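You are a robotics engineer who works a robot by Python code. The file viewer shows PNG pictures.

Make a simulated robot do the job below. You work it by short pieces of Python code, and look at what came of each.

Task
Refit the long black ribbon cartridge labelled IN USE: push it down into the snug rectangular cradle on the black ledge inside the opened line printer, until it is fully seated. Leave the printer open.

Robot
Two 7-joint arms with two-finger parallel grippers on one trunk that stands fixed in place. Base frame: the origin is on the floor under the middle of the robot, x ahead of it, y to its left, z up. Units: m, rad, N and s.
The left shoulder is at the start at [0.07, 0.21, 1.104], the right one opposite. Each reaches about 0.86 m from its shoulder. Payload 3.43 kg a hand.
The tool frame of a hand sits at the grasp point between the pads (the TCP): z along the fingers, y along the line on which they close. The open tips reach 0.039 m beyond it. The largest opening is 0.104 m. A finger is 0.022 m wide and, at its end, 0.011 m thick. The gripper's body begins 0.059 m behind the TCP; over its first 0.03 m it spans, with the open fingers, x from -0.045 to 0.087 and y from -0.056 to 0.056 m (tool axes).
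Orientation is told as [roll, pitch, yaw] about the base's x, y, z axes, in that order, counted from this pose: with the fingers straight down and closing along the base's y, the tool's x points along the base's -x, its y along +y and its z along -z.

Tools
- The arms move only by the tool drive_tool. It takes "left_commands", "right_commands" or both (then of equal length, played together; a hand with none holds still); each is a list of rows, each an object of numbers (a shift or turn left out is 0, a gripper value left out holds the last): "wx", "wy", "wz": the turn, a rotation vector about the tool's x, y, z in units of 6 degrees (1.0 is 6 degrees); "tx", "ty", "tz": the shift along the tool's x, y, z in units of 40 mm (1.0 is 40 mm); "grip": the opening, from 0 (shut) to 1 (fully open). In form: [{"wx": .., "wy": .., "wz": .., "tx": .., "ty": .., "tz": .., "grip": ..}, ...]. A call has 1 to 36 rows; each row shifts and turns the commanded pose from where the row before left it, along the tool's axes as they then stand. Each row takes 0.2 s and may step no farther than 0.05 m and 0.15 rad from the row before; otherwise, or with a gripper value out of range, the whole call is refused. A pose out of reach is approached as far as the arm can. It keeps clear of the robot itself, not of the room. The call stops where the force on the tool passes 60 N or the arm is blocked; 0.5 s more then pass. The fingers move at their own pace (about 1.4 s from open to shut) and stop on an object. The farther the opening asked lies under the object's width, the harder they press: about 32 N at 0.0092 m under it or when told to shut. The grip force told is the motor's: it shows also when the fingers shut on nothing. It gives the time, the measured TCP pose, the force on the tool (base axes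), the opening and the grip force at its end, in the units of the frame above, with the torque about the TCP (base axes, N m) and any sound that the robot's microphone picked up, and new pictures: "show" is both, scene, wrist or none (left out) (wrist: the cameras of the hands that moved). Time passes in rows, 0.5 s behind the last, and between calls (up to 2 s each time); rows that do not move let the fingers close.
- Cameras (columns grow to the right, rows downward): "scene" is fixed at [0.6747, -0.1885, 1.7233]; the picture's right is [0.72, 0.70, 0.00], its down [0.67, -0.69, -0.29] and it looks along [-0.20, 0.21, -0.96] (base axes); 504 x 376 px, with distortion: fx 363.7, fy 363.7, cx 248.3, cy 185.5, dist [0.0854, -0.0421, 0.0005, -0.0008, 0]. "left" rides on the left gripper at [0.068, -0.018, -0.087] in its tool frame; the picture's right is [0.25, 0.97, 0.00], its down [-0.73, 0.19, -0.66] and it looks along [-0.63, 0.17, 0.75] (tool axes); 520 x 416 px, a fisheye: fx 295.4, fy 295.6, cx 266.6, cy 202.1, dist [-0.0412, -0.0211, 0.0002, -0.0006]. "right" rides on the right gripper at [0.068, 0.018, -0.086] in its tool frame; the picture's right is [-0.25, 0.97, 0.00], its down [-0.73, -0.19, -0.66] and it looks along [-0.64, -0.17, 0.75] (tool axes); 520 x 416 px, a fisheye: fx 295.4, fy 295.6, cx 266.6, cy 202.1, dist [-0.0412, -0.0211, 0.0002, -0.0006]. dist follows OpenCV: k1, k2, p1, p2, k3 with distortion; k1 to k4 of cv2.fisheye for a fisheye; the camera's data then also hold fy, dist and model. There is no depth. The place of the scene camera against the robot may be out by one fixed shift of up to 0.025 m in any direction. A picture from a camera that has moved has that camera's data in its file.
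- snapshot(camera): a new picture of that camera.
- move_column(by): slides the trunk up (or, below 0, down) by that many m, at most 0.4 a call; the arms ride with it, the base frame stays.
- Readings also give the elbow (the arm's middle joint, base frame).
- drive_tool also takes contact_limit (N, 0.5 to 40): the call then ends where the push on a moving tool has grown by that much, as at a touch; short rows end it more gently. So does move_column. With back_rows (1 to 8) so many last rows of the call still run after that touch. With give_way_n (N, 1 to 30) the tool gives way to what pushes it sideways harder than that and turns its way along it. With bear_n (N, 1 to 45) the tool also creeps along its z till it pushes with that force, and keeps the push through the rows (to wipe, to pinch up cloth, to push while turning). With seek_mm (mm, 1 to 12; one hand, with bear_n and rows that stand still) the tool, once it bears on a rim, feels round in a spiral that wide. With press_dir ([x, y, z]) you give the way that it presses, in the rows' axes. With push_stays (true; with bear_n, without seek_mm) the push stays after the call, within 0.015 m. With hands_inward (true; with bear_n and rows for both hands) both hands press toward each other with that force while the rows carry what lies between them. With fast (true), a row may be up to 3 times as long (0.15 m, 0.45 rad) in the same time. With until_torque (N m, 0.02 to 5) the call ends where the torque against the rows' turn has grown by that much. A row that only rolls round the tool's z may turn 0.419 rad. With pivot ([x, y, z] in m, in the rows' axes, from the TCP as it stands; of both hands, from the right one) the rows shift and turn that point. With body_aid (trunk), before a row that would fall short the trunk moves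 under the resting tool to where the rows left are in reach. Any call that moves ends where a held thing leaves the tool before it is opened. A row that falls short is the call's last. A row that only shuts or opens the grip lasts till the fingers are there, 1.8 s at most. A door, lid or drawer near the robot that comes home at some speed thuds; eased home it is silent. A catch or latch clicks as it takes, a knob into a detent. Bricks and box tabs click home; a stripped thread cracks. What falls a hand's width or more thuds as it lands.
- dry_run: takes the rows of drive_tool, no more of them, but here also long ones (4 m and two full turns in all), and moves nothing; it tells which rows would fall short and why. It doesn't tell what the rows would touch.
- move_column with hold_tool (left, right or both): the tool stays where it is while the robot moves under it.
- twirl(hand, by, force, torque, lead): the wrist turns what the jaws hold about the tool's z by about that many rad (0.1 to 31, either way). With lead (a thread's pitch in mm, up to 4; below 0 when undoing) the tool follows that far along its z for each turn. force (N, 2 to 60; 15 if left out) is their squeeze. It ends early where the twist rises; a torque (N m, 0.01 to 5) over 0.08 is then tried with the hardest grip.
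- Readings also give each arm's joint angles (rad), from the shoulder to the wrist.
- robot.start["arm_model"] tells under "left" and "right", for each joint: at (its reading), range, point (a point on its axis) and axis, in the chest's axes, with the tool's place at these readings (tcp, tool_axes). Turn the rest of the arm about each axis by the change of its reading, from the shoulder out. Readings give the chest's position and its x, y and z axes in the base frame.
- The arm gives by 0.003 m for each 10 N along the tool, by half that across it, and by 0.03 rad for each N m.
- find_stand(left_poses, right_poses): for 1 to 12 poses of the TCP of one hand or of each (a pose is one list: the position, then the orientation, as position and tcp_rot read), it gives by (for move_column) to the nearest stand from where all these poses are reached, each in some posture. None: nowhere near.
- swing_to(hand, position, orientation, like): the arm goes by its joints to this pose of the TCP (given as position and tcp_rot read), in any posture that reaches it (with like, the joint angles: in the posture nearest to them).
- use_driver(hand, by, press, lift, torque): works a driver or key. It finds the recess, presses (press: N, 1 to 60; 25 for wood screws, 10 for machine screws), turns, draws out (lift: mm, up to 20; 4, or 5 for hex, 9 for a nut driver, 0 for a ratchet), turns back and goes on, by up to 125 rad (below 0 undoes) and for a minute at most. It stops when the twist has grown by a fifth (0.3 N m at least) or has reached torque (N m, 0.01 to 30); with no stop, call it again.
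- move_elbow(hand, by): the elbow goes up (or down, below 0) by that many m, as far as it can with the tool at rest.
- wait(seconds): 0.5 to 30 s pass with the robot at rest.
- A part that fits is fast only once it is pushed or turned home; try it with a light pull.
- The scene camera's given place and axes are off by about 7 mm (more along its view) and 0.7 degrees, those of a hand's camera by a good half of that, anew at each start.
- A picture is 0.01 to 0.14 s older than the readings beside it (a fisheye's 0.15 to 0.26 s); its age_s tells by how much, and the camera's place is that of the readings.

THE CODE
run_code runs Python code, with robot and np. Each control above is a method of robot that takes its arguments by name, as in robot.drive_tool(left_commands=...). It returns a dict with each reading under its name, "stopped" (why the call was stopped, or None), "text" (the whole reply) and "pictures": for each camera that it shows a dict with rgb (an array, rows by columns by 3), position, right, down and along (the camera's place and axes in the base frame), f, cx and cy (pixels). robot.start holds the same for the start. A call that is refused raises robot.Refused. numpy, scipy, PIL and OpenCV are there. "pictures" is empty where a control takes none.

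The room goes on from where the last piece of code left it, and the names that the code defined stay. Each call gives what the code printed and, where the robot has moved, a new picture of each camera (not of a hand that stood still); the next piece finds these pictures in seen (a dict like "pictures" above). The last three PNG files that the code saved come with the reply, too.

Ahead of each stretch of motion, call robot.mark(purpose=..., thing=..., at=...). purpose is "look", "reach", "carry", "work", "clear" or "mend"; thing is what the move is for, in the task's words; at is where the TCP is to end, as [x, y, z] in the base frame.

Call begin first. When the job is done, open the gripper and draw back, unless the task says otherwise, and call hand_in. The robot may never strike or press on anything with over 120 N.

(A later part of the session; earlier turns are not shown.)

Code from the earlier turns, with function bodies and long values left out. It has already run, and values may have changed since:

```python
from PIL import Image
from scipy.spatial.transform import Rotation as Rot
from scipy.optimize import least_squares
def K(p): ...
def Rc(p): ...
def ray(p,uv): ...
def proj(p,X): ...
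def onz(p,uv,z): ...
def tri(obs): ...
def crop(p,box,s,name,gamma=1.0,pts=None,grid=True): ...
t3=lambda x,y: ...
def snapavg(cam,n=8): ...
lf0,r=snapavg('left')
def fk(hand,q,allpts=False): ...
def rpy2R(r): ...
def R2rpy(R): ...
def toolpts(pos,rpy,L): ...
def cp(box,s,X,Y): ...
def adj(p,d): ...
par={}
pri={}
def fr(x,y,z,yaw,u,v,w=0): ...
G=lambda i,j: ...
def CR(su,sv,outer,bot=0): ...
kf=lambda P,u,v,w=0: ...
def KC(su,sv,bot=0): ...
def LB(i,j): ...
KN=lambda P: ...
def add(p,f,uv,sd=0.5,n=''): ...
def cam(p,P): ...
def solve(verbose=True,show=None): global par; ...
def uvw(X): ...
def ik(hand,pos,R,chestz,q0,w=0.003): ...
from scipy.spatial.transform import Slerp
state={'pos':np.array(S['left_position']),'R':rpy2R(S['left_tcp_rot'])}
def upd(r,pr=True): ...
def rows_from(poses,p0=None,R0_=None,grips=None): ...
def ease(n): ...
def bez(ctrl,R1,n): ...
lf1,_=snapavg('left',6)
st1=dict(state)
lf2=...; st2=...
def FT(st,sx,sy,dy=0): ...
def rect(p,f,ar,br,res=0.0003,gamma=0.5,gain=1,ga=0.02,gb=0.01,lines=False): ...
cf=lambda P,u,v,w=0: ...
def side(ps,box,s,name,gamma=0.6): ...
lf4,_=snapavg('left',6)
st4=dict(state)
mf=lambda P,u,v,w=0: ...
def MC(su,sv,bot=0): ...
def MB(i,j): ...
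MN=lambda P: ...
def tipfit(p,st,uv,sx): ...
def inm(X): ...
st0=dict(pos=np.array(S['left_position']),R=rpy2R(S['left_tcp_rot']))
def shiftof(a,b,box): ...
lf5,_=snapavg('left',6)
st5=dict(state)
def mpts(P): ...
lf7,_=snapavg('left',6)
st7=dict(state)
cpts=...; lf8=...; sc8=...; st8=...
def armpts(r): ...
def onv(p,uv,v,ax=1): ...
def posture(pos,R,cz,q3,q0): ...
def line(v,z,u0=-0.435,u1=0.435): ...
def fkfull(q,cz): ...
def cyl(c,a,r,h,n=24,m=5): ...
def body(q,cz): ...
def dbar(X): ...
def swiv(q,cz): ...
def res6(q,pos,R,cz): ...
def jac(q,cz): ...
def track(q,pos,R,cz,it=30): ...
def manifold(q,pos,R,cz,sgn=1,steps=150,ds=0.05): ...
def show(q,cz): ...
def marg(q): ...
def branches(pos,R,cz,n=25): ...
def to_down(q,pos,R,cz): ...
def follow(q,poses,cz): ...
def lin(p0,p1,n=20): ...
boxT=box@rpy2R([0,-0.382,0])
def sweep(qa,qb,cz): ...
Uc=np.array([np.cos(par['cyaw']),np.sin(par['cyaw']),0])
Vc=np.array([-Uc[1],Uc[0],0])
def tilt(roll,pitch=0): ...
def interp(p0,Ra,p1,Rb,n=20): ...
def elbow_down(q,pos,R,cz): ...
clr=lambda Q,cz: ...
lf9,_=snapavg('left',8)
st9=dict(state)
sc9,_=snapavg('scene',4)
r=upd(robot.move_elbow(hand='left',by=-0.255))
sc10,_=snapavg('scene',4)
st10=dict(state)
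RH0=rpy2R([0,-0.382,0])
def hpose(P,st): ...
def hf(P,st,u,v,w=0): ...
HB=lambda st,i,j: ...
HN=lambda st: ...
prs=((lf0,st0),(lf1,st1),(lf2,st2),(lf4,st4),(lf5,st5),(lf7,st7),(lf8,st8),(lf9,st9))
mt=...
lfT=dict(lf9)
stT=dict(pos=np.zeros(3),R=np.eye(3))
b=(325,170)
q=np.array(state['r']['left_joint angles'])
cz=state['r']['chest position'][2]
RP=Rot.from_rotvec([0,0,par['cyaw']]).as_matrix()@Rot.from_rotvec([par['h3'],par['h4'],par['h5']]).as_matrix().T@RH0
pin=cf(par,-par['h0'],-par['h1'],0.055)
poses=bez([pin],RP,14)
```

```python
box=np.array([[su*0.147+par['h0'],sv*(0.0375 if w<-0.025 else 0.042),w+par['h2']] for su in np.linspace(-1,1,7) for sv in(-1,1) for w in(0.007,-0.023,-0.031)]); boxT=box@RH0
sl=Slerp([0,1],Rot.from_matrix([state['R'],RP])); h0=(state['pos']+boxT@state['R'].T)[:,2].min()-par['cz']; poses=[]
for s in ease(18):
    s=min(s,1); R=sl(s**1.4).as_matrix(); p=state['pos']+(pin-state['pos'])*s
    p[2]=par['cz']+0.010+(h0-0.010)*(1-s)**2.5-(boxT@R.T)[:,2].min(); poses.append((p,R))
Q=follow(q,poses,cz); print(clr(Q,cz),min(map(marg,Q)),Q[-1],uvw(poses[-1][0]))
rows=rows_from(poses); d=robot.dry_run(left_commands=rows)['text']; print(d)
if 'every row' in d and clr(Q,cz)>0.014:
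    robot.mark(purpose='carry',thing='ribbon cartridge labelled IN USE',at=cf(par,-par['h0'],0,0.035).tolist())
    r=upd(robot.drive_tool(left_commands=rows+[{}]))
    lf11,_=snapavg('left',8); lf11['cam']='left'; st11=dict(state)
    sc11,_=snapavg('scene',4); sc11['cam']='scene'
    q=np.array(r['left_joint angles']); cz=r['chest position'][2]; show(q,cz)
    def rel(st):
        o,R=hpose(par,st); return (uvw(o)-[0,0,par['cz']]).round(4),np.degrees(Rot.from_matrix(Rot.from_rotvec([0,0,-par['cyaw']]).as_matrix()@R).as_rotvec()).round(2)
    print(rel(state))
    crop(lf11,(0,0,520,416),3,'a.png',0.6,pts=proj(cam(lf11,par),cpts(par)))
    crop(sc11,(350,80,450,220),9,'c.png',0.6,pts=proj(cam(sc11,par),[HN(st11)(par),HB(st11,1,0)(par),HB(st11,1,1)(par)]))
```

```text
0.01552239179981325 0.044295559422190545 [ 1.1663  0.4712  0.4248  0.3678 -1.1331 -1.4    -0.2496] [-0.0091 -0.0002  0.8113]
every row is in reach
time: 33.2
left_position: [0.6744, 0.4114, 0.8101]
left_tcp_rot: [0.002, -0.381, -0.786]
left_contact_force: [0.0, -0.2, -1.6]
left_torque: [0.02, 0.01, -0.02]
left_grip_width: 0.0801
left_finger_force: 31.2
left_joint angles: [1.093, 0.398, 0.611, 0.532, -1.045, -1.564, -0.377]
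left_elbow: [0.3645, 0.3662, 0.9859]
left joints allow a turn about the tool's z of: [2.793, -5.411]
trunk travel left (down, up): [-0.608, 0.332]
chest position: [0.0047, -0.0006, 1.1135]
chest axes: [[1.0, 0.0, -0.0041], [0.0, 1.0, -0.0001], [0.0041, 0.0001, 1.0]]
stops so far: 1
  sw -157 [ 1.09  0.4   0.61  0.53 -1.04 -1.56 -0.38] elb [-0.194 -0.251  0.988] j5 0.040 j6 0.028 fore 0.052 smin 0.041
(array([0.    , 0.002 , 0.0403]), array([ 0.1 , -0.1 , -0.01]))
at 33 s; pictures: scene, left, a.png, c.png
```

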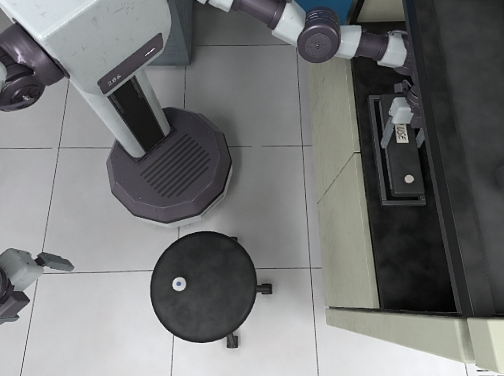

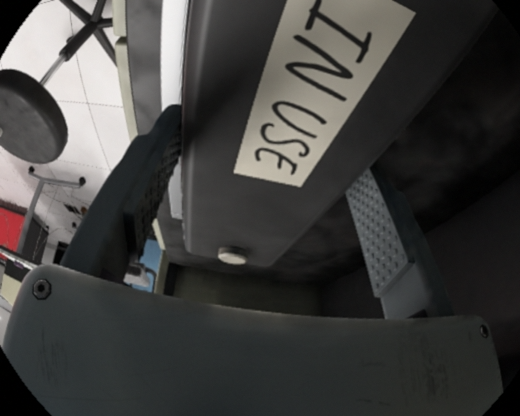

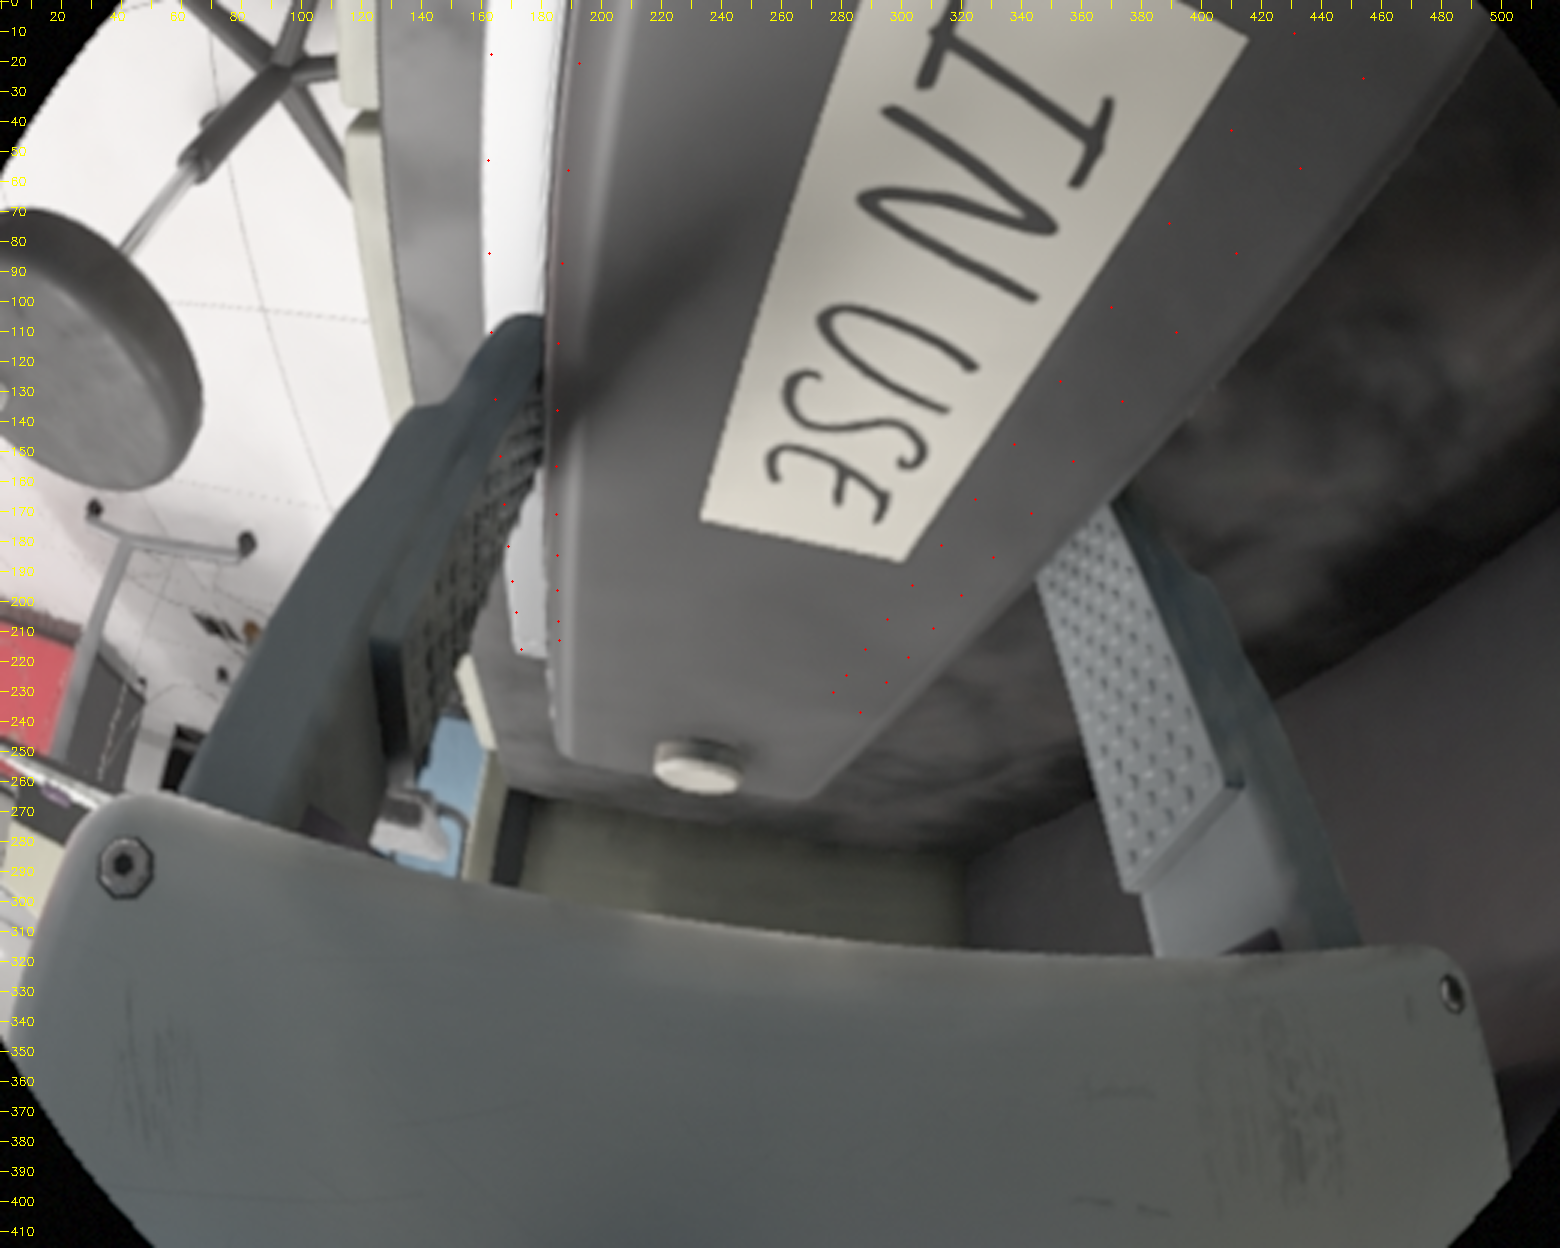

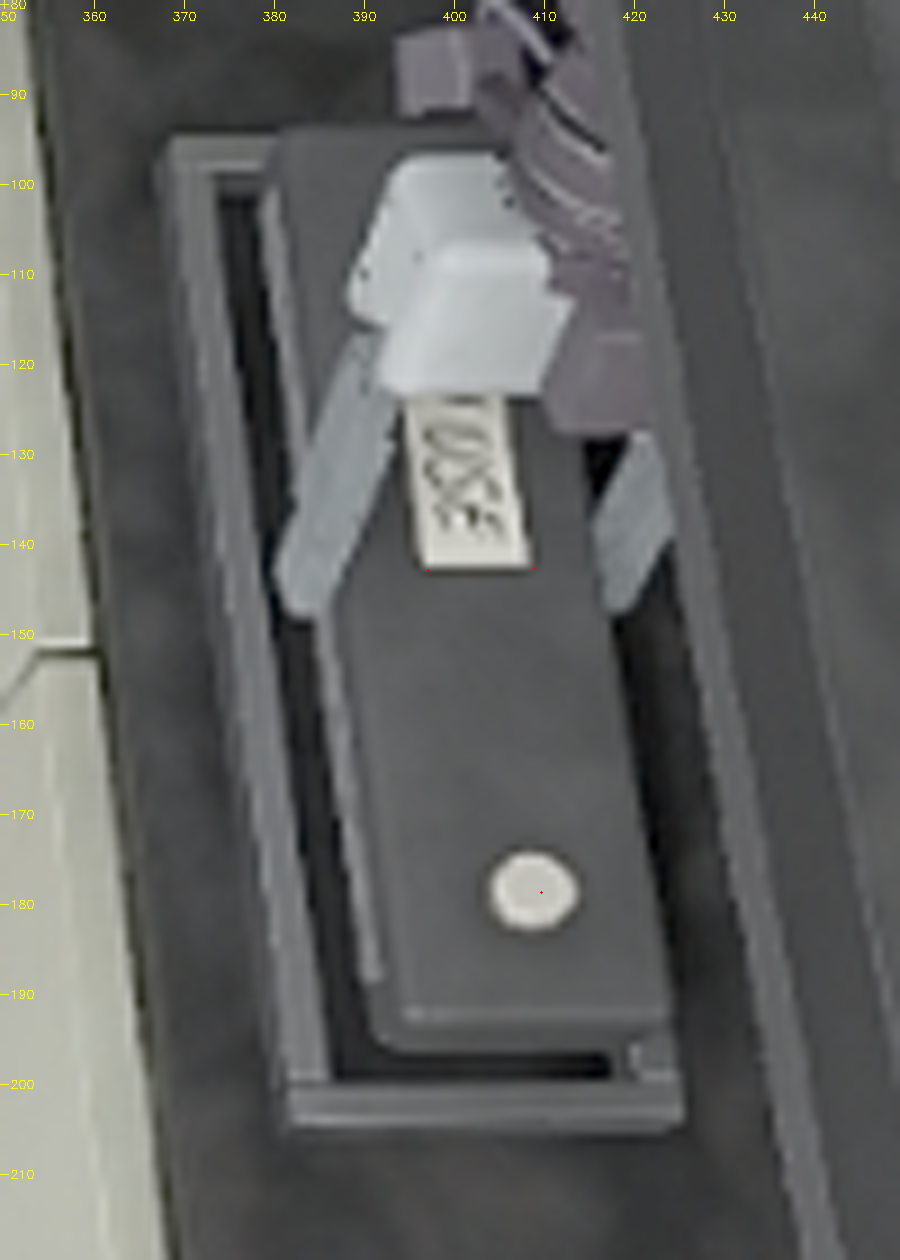

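```python
def edge_rows(p,rows_,x0,x1,sign=1):
    I=np.array(p['rgb'],float).mean(2); I=(I/255)**2.2; out=[]
    for y in rows_:
        g=sign*np.gradient(I[y,x0:x1]); k=int(np.argmax(g)); s=slice(max(k-2,0),k+3); w=np.clip(g[s],0,None); out.append((x0+(np.arange(len(g))[s]*w).sum()/w.sum(),y))
    return out
def blob(p,c,r=8):
    I=(np.array(p['rgb'],float).mean(2)/255); x0,y0=int(c[0])-r,int(c[1])-r; A=I[y0:y0+2*r+1,x0:x0+2*r+1]; lo_,hi_=np.percentile(A,30),np.percentile(A,92)
    w=np.clip(((A-lo_)/(hi_-lo_)-0.25)/0.5,0,1); Y,X=np.mgrid[:2*r+1,:2*r+1]; return (x0+(w*X).sum()/w.sum(),y0+(w*Y).sum()/w.sum())
def handcam(p,st):
    q=dict(p); q['position']=st['pos']+st['R']@mt['position']
    for k in('right','down','along'): q[k]=st['R']@mt[k]
    return q
E=edge_rows(lf11,[5,25,45,65,85,100,190,200,210],152,178)
for pp in (lf11,handcam(lf11,st11)):
    print(np.array([onv(pp,e,par['cz'],2)[:2] for e in E]).T, -(par['cW']/2+par['ct']))
kn=blob(sc11,(409,178)); print(kn,proj(cam(sc11,par),HN(st11)(par)))
def relfit(st,lf,E,sc,scobs,corner=None):
    def mk(x): return dict(pos=st['pos']+x[:3],R=Rot.from_rotvec(x[3:]).as_matrix()@st['R'])
    def f(x):
        s=mk(x); pp=handcam(lf,s)
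        r=[(onv(pp,e,par['cz'],2)[1]+par['cW']/2+par['ct'])/0.0012 for e in E]
        for g,uv,sd in scobs: r.extend((proj(cam(sc,par),g(s)(par))[0]-uv)/sd)
        if corner is not None: r.extend((proj(cam(pp,par),CR(1,-1,1)(par))[0]-corner)/1.0)
        return np.r_[r,x[:3]/0.002,x[3:]/0.004]
    o=least_squares(f,np.zeros(6),x_scale=1e-3); print('res',o.fun.round(1)); return mk(o.x)
b=(350,80)
s11=relfit(st11,lf11,E,sc11,[(HN,kn,0.3),(lambda s:HB(s,1,0),cp(b,9,422,567),0.4),(lambda s:HB(s,1,1),cp(b,9,530,566),0.4)],t3(515,654))
print(rel(s11))
crop(lf11,(140,0,220,260),5,'a.png',1.0,pts=E)
```

```text
[[-0.0467 -0.036  -0.0247 -0.0125  0.001   0.0121  0.1146  0.1331  0.1545]
 [-0.0584 -0.0584 -0.0584 -0.0584 -0.0586 -0.0587 -0.0594 -0.0596 -0.0598]] -0.05753759680294214
[[-0.0469 -0.0363 -0.0251 -0.0129  0.0005  0.0116  0.1137  0.1322  0.1535]
 [-0.0573 -0.0573 -0.0573 -0.0573 -0.0574 -0.0574 -0.0579 -0.058  -0.0582]] -0.05753759680294214
(np.float64(408.7727239695033), np.float64(178.5617450583166)) [[409.6547 178.6205]]
res [ 0.   0.1  0.1  0.1  0.   0.  -0.3 -0.3 -0.4  1.1 -0.3  0.3  0.5 -0.3  0.2  0.6  0.5 -0.6  0.1 -0.7  0.3  0.   0.3]
(array([-0.0009,  0.0013,  0.0388]), array([ 0.15, -0.04,  0.07]))
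at 33 s; pictures: a.png
```

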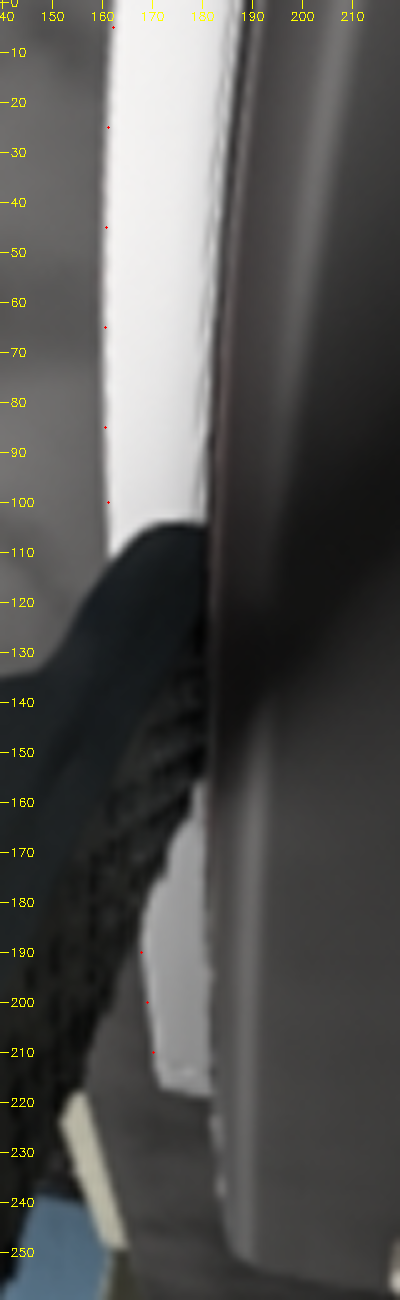

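```python
p0=state['pos'].copy(); Rr=state['R']; off=0.0009*Uc-0.0017*Vc
dzs=[0.002,0.005,0.008,0.0105,0.013,0.015,0.017,0.0185,0.02,0.0215,0.023,0.0245,0.026,0.0275]
poses=[(p0+off*min(1,(i+1)/2)-[0,0,d],Rr) for i,d in enumerate(dzs)]
r=upd(robot.drive_tool(left_commands=rows_from(poses),contact_limit=6))
lf12,_=snapavg('left',8); lf12['cam']='left'; st12=dict(state)
sc12,_=snapavg('scene',4); sc12['cam']='scene'
print(rel(state))
crop(lf12,(0,0,520,416),3,'a.png',0.6,pts=proj(cam(lf12,par),cpts(par)))
crop(sc12,(350,80,450,220),9,'c.png',0.6,pts=proj(cam(sc12,par),[HN(st12)(par),HB(st12,1,0)(par),HB(st12,1,1)(par)]))
```

```text
time: 35.8
left_position: [0.6749, 0.4078, 0.7938]
left_tcp_rot: [0.0, -0.381, -0.786]
left_contact_force: [0.0, 0.2, -1.8]
left_torque: [-0.03, 0.0, 0.01]
left_grip_width: 0.0801
left_finger_force: 30.9
left_joint angles: [1.066, 0.398, 0.585, 0.527, -1.014, -1.517, -0.401]
left_elbow: [0.3667, 0.3635, 0.9795]
left joints allow a turn about the tool's z of: [2.793, -5.411]
trunk travel left (down, up): [-0.608, 0.332]
chest position: [0.0048, -0.0006, 1.1134]
chest axes: [[1.0, 0.0001, -0.0041], [-0.0001, 1.0, -0.0001], [0.0041, 0.0001, 1.0]]
stops so far: 1
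stopped in row 10 (left hand): the force on the tool changed by as much as was asked; the commanded pose now lies on the row's line, as far along as the tool got
(array([ 0.0029, -0.0002,  0.024 ]), array([-0.01, -0.1 , -0.05]))
at 36 s; pictures: scene, left, a.png, c.png
```

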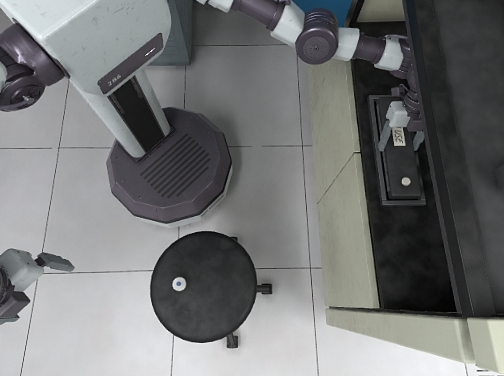

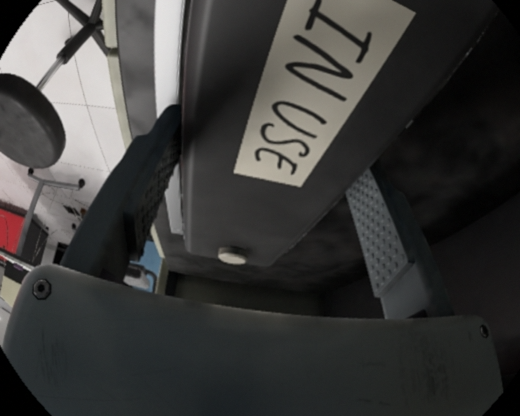

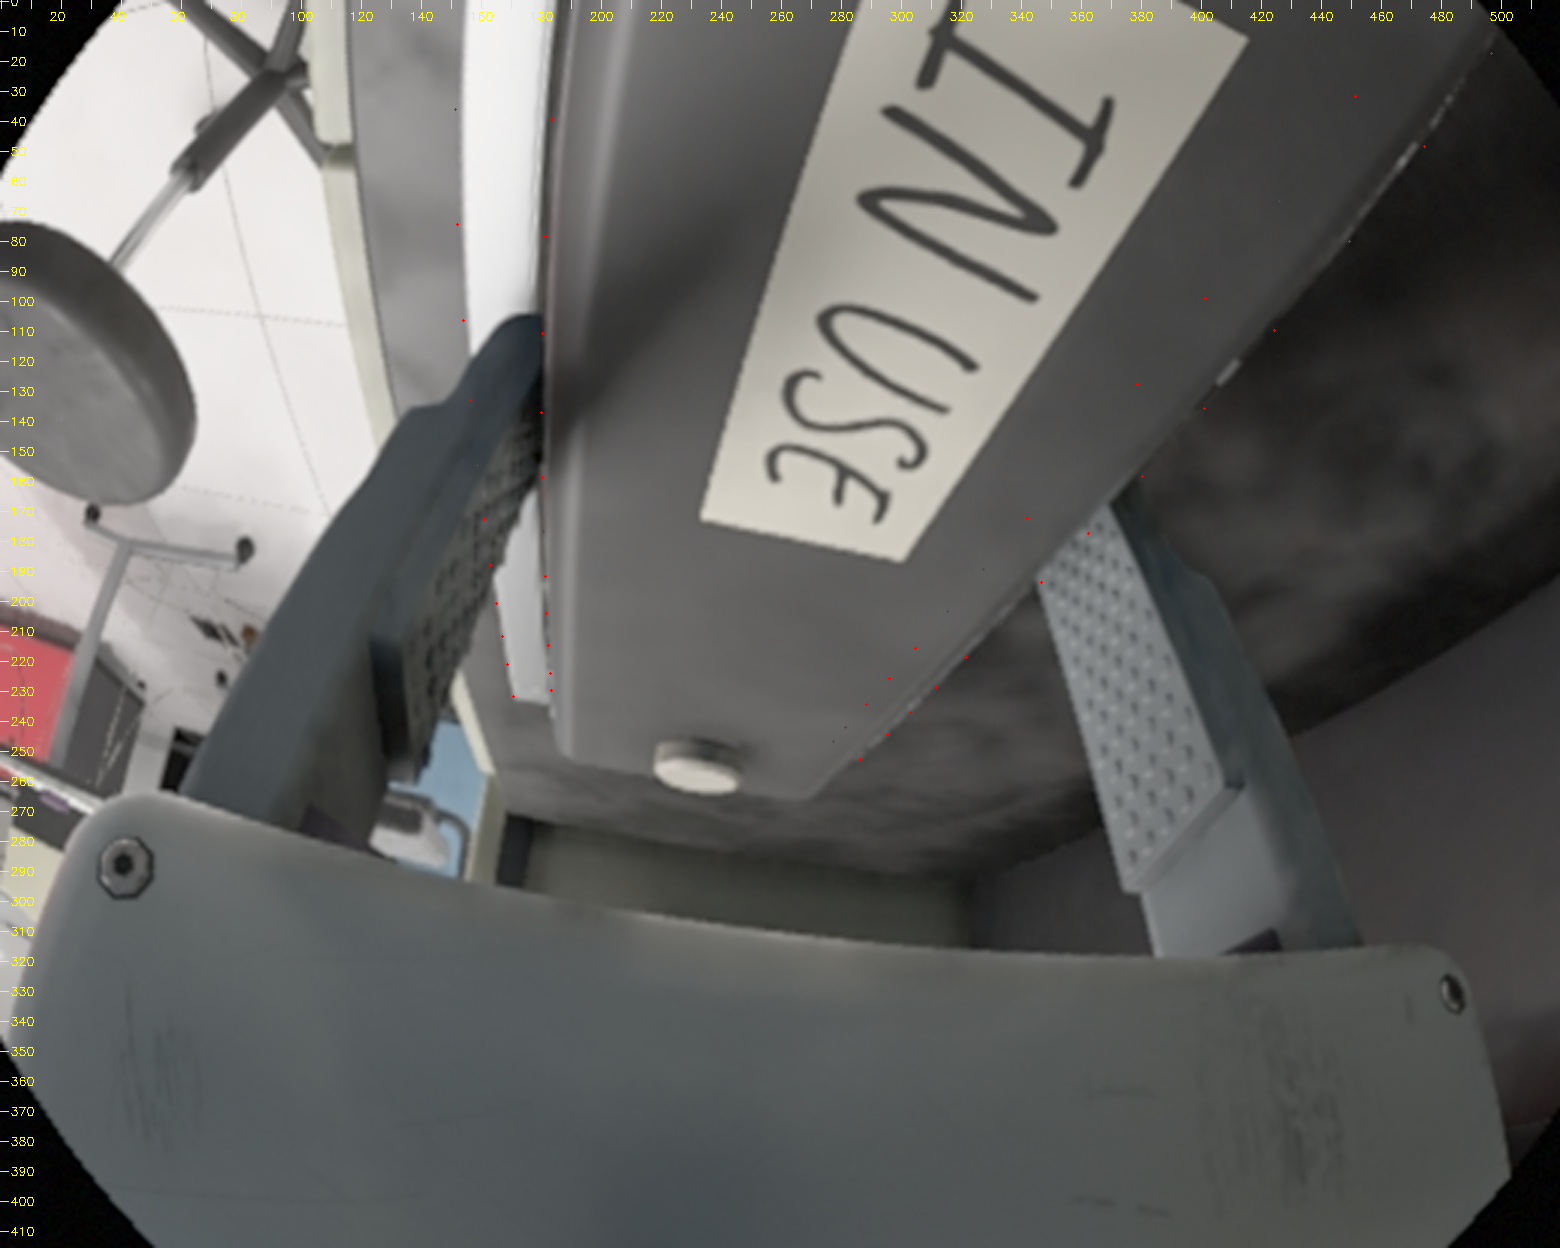

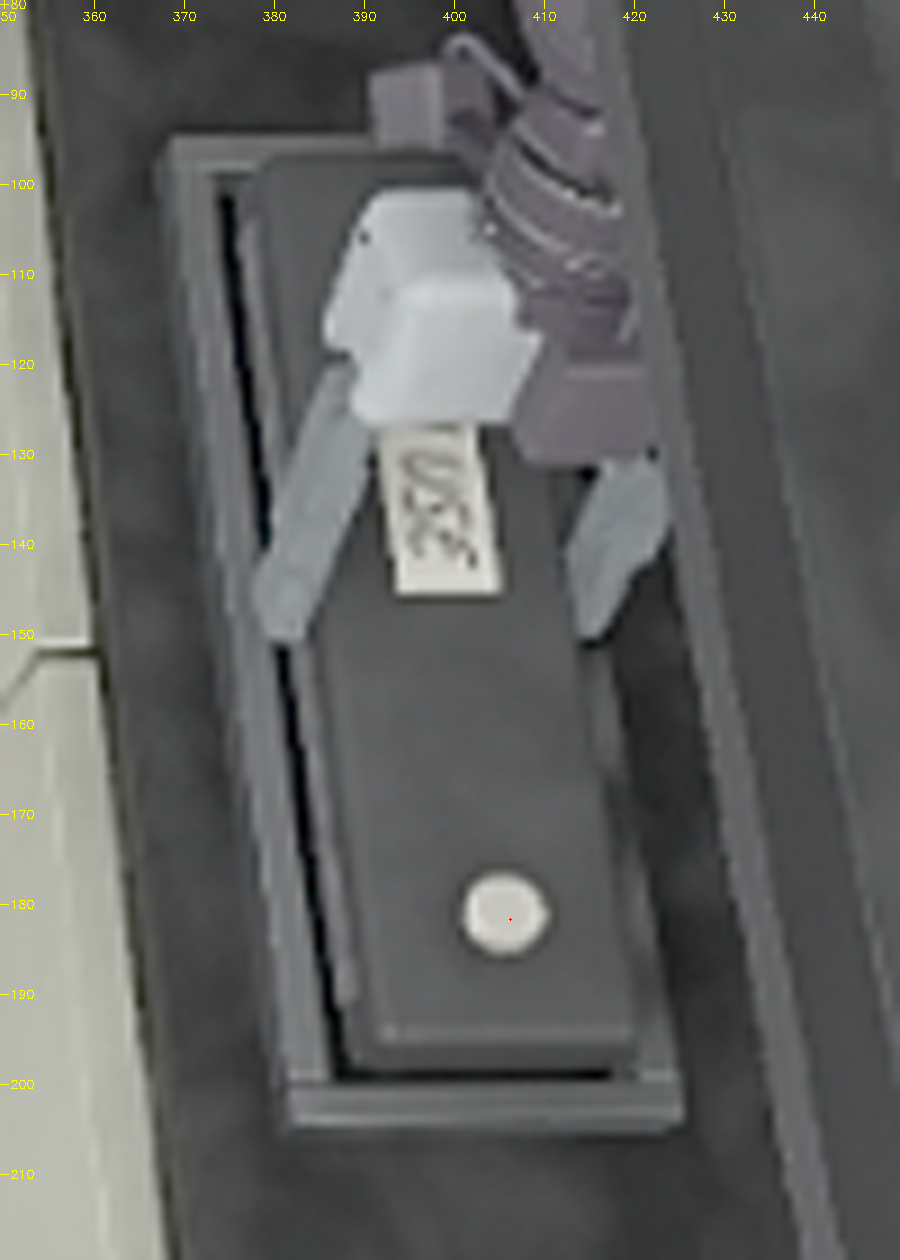

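```python
E=edge_rows(lf12,[5,25,45,65,85,100,200,210,225],146,178)
kn=blob(sc12,(405,181)); b=(350,80)
s12=relfit(st12,lf12,E,sc12,[(HN,kn,0.3),(lambda s:HB(s,1,0),cp(b,9,396,595),0.4),(lambda s:HB(s,1,1),cp(b,9,503,594),0.4)],t3(515,700))
print(rel(s12))
pp=handcam(lf12,s12)
ims=[rect(pp,lambda a,b:cf(par,a,b,0),(-0.19,0.19),(0.075,-0.075),res=0.0003,gain=1,gamma=0.6,lines=True),rect(sc12,lambda a,b:cf(par,a,b,0),(-0.19,0.19),(0.075,-0.075),res=0.0003,gain=2,gamma=0.7,lines=True)]
Image.fromarray(np.vstack(ims)).save('c.png')
crop(lf12,(140,0,220,260),5,'a.png',1.0,pts=E)
```

```text
res [ 0.3  0.2  0.3  0.3  0.3  0.2 -0.3 -0.2 -0.5  0.3  0.2 -0.   0.2 -0.8 -0.1 -0.1 -0.6 -1.   0.3 -0.2  0.5  0.4  0.2]
(array([ 0.001 , -0.0013,  0.0236]), array([-0.  ,  0.05, -0.01]))
at 36 s; pictures: c.png, a.png
```

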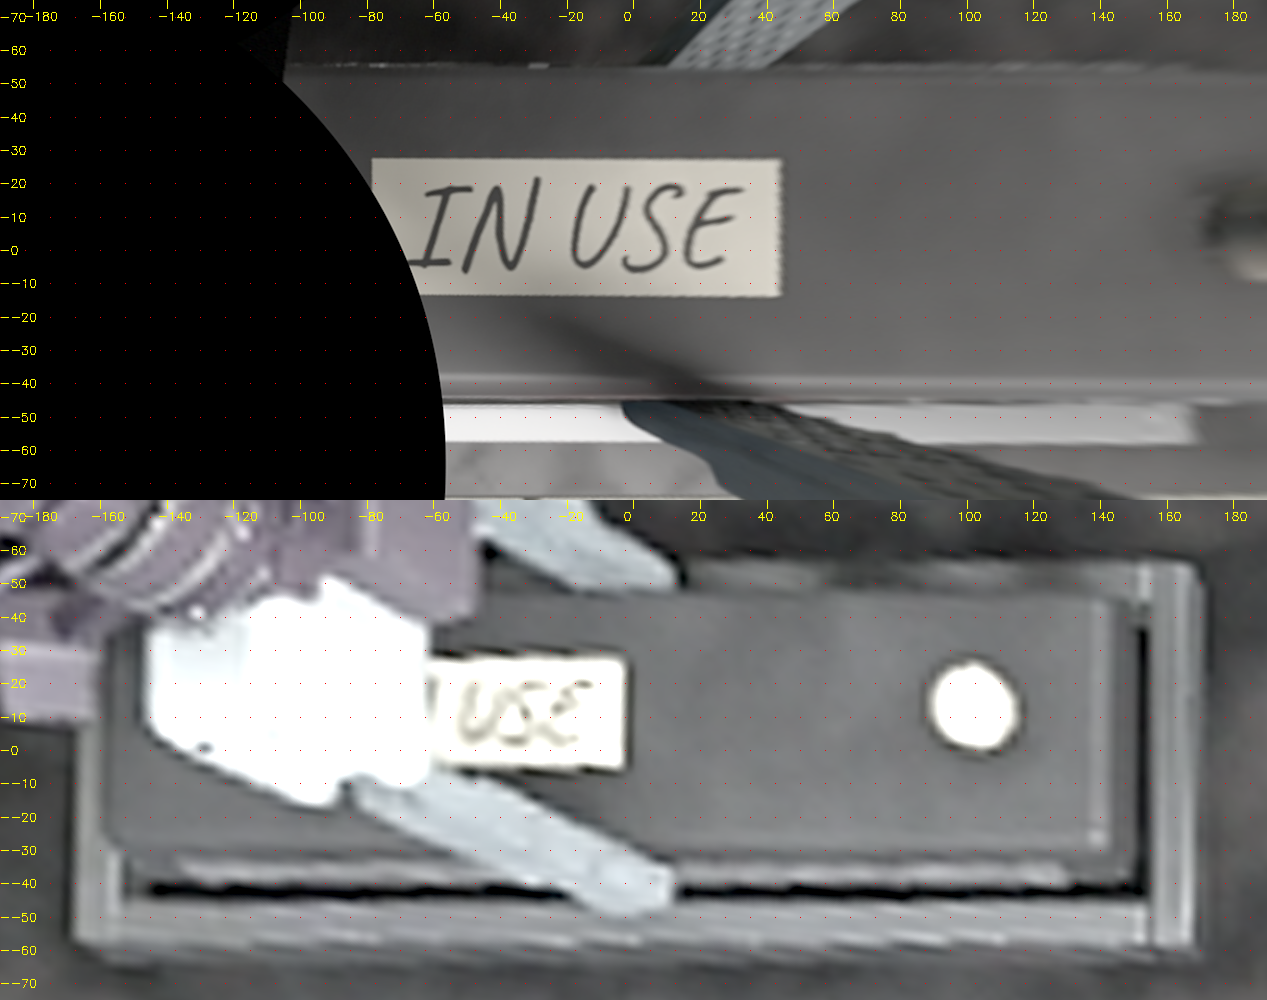

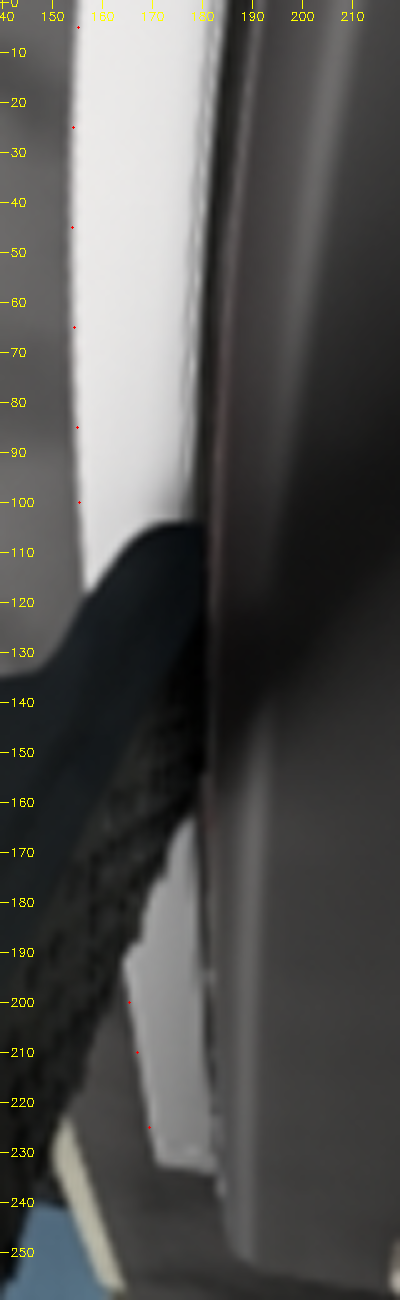

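```python
p0=state['pos'].copy(); Rr=state['R']
poses=[(p0,Rr),(p0+[0,0,0.0007],Rr),(p0+[0,0,0.002],Rr),(p0+[0,0,0.004],Rr)]
r=upd(robot.drive_tool(left_commands=rows_from(poses,grips=[0.81,0.86,0.86,0.86])))
lf13,_=snapavg('left',8); lf13['cam']='left'; st13=dict(state)
sc13,_=snapavg('scene',4); sc13['cam']='scene'
print(uvw(state['pos']))
crop(lf13,(0,0,520,416),3,'a.png',0.6,pts=proj(cam(lf13,par),cpts(par)))
crop(sc13,(350,80,450,220),9,'c.png',0.6)
```

```text
time: 42.1
left_position: [0.6746, 0.4075, 0.7943]
left_tcp_rot: [0.0, -0.376, -0.784]
left_contact_force: [-0.2, 1.4, -6.6]
left_torque: [-0.66, 0.63, -0.32]
left_grip_width: 0.0824
left_finger_force: 0.1
left_joint angles: [1.066, 0.394, 0.59, 0.536, -1.03, -1.529, -0.387]
left_elbow: [0.3643, 0.3593, 0.9784]
left joints allow a turn about the tool's z of: [2.793, -5.411]
trunk travel left (down, up): [-0.608, 0.332]
chest position: [0.0061, 0.0006, 1.1136]
chest axes: [[1.0, 0.0002, -0.005], [-0.0002, 1.0, -0.0008], [0.005, 0.0008, 1.0]]
stops so far: 1
[-0.0062 -0.0009  0.7943]
at 43 s; pictures: scene, a.png, c.png
```

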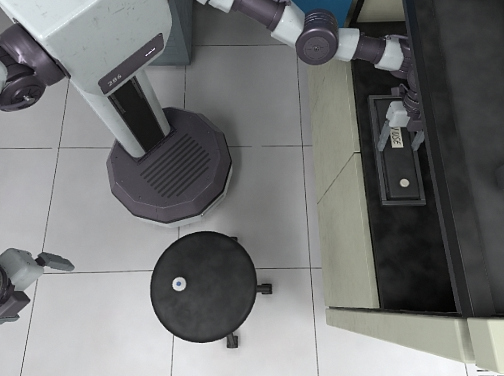

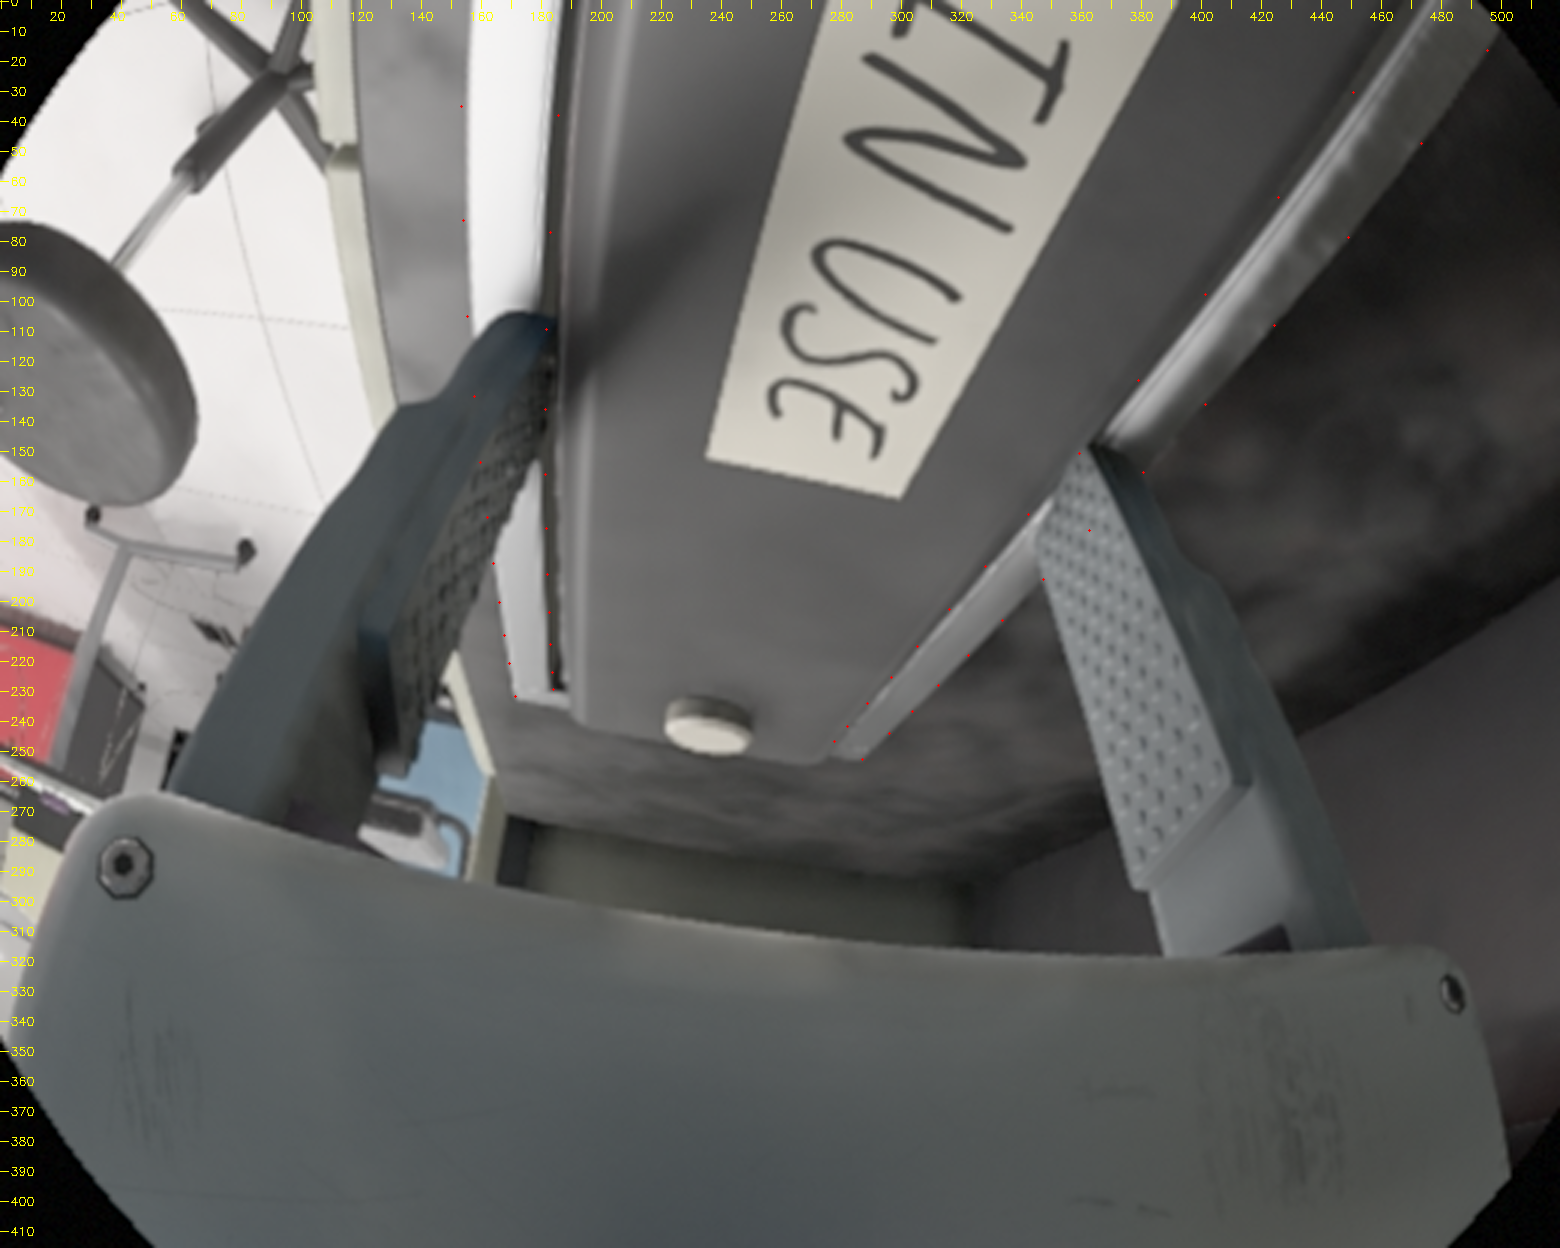

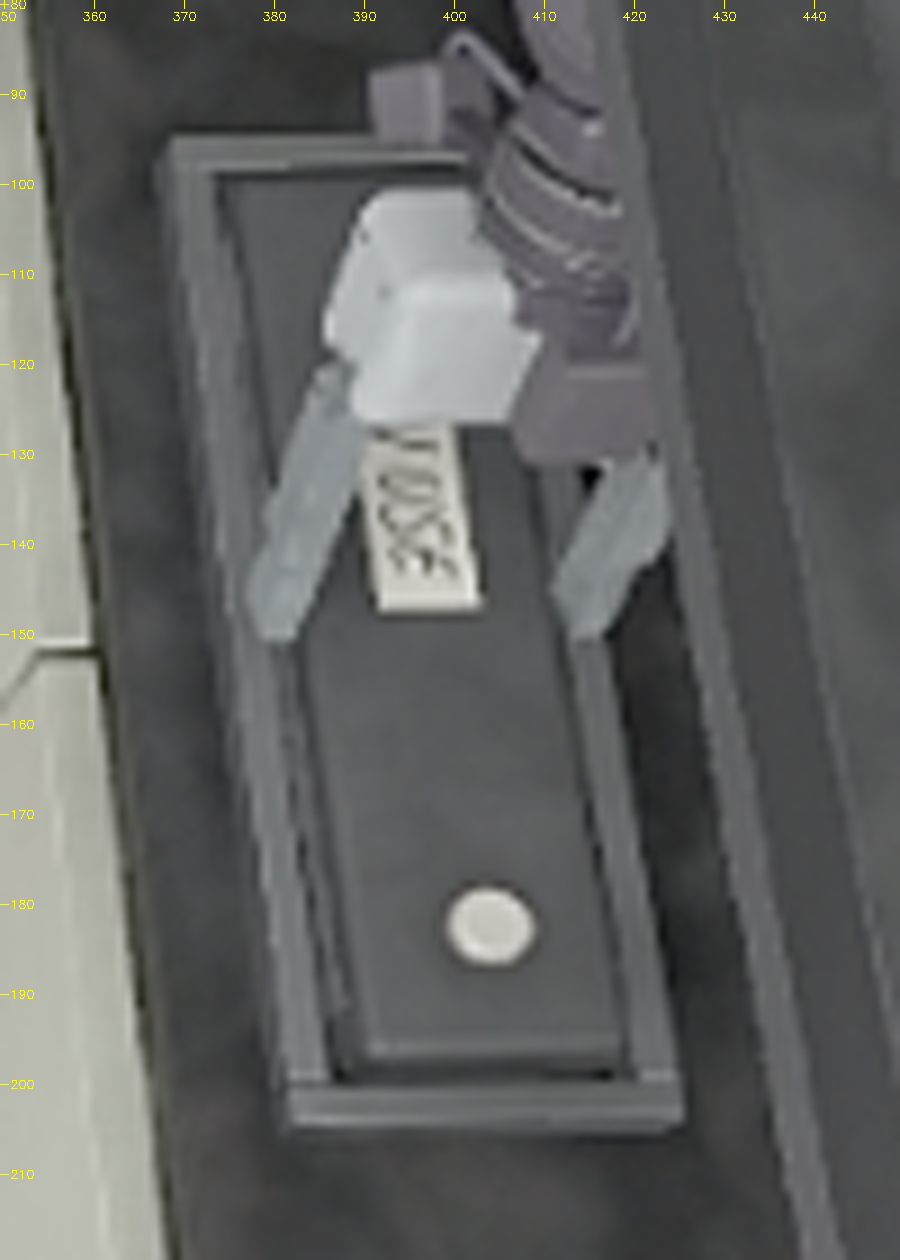

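```python
robot.mark(purpose='mend',thing='cradle',at=(state['pos']+[0,0,0.003]).tolist())
r=upd(robot.drive_tool(left_commands=[{'grip':0.788},{},{}]))
lf14,_=snapavg('left',8); lf14['cam']='left'; st14=dict(state)
print(uvw(state['pos']))
crop(lf14,(0,0,520,416),3,'a.png',0.6,pts=proj(cam(lf14,par),cpts(par)))
```

```text
time: 43.9
left_position: [0.6743, 0.4095, 0.7939]
left_tcp_rot: [-0.001, -0.376, -0.784]
left_contact_force: [-1.6, 0.4, -11.0]
left_mean force: [-0.98, 0.83, -10.11]
left_torque: [-0.02, 0.09, -0.1]
left_grip_width: 0.0824
left_finger_force: 0.0
left_joint angles: [1.068, 0.394, 0.59, 0.534, -1.028, -1.529, -0.387]
left_elbow: [0.3639, 0.3603, 0.9817]
left joints allow a turn about the tool's z of: [2.793, -5.411]
trunk travel left (down, up): [-0.608, 0.332]
chest position: [0.0061, 0.0007, 1.1137]
chest axes: [[1.0, 0.0, -0.005], [0.0, 1.0, -0.0008], [0.005, 0.0008, 1.0]]
stops so far: 1
[-0.0078  0.0003  0.7939]
at 44 s; pictures: scene, a.png
```

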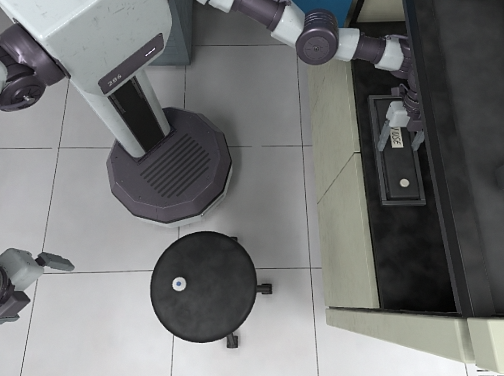

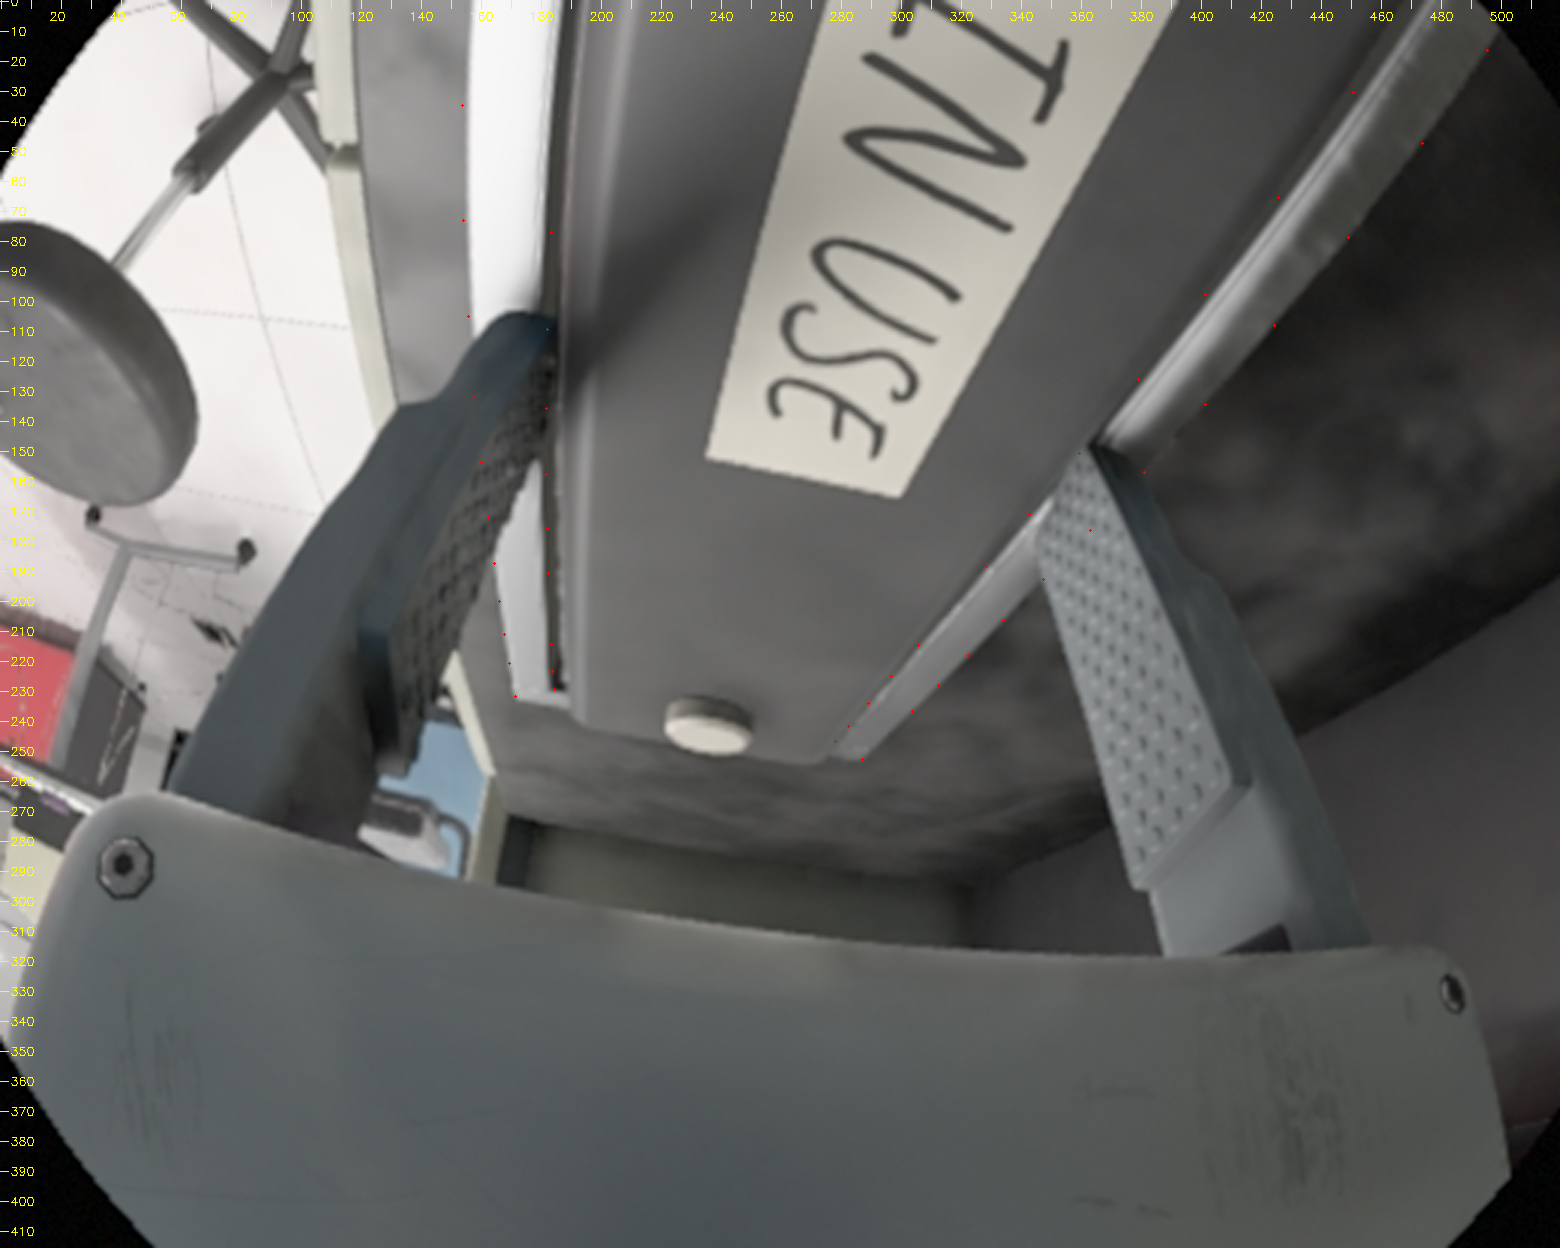

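```python
p0=state['pos'].copy(); Rr=state['R']
r=upd(robot.drive_tool(left_commands=[{'grip':0.758},{},{}]))
lf15,_=snapavg('left',8); lf15['cam']='left'; st15=dict(state)
print(uvw(state['pos']))
crop(lf15,(0,0,520,416),3,'a.png',0.6,pts=proj(cam(lf15,par),cpts(par)))
```

```text
time: 45.4
left_position: [0.6735, 0.4081, 0.7981]
left_tcp_rot: [-0.004, -0.382, -0.784]
left_contact_force: [0.1, -0.3, -1.8]
left_mean force: [-0.14, 0.1, -2.22]
left_torque: [0.0, -0.02, 0.03]
left_grip_width: 0.0799
left_finger_force: 3.0
left_joint angles: [1.073, 0.398, 0.593, 0.527, -1.025, -1.529, -0.393]
left_elbow: [0.3652, 0.364, 0.985]
left joints allow a turn about the tool's z of: [2.793, -5.411]
trunk travel left (down, up): [-0.608, 0.332]
chest position: [0.0053, -0.0004, 1.1125]
chest axes: [[1.0, 0.0, -0.004], [0.0, 1.0, 0.0], [0.004, 0.0, 1.0]]
stops so far: 1
[-0.0074 -0.0012  0.7981]
at 45 s; pictures: scene, a.png
```

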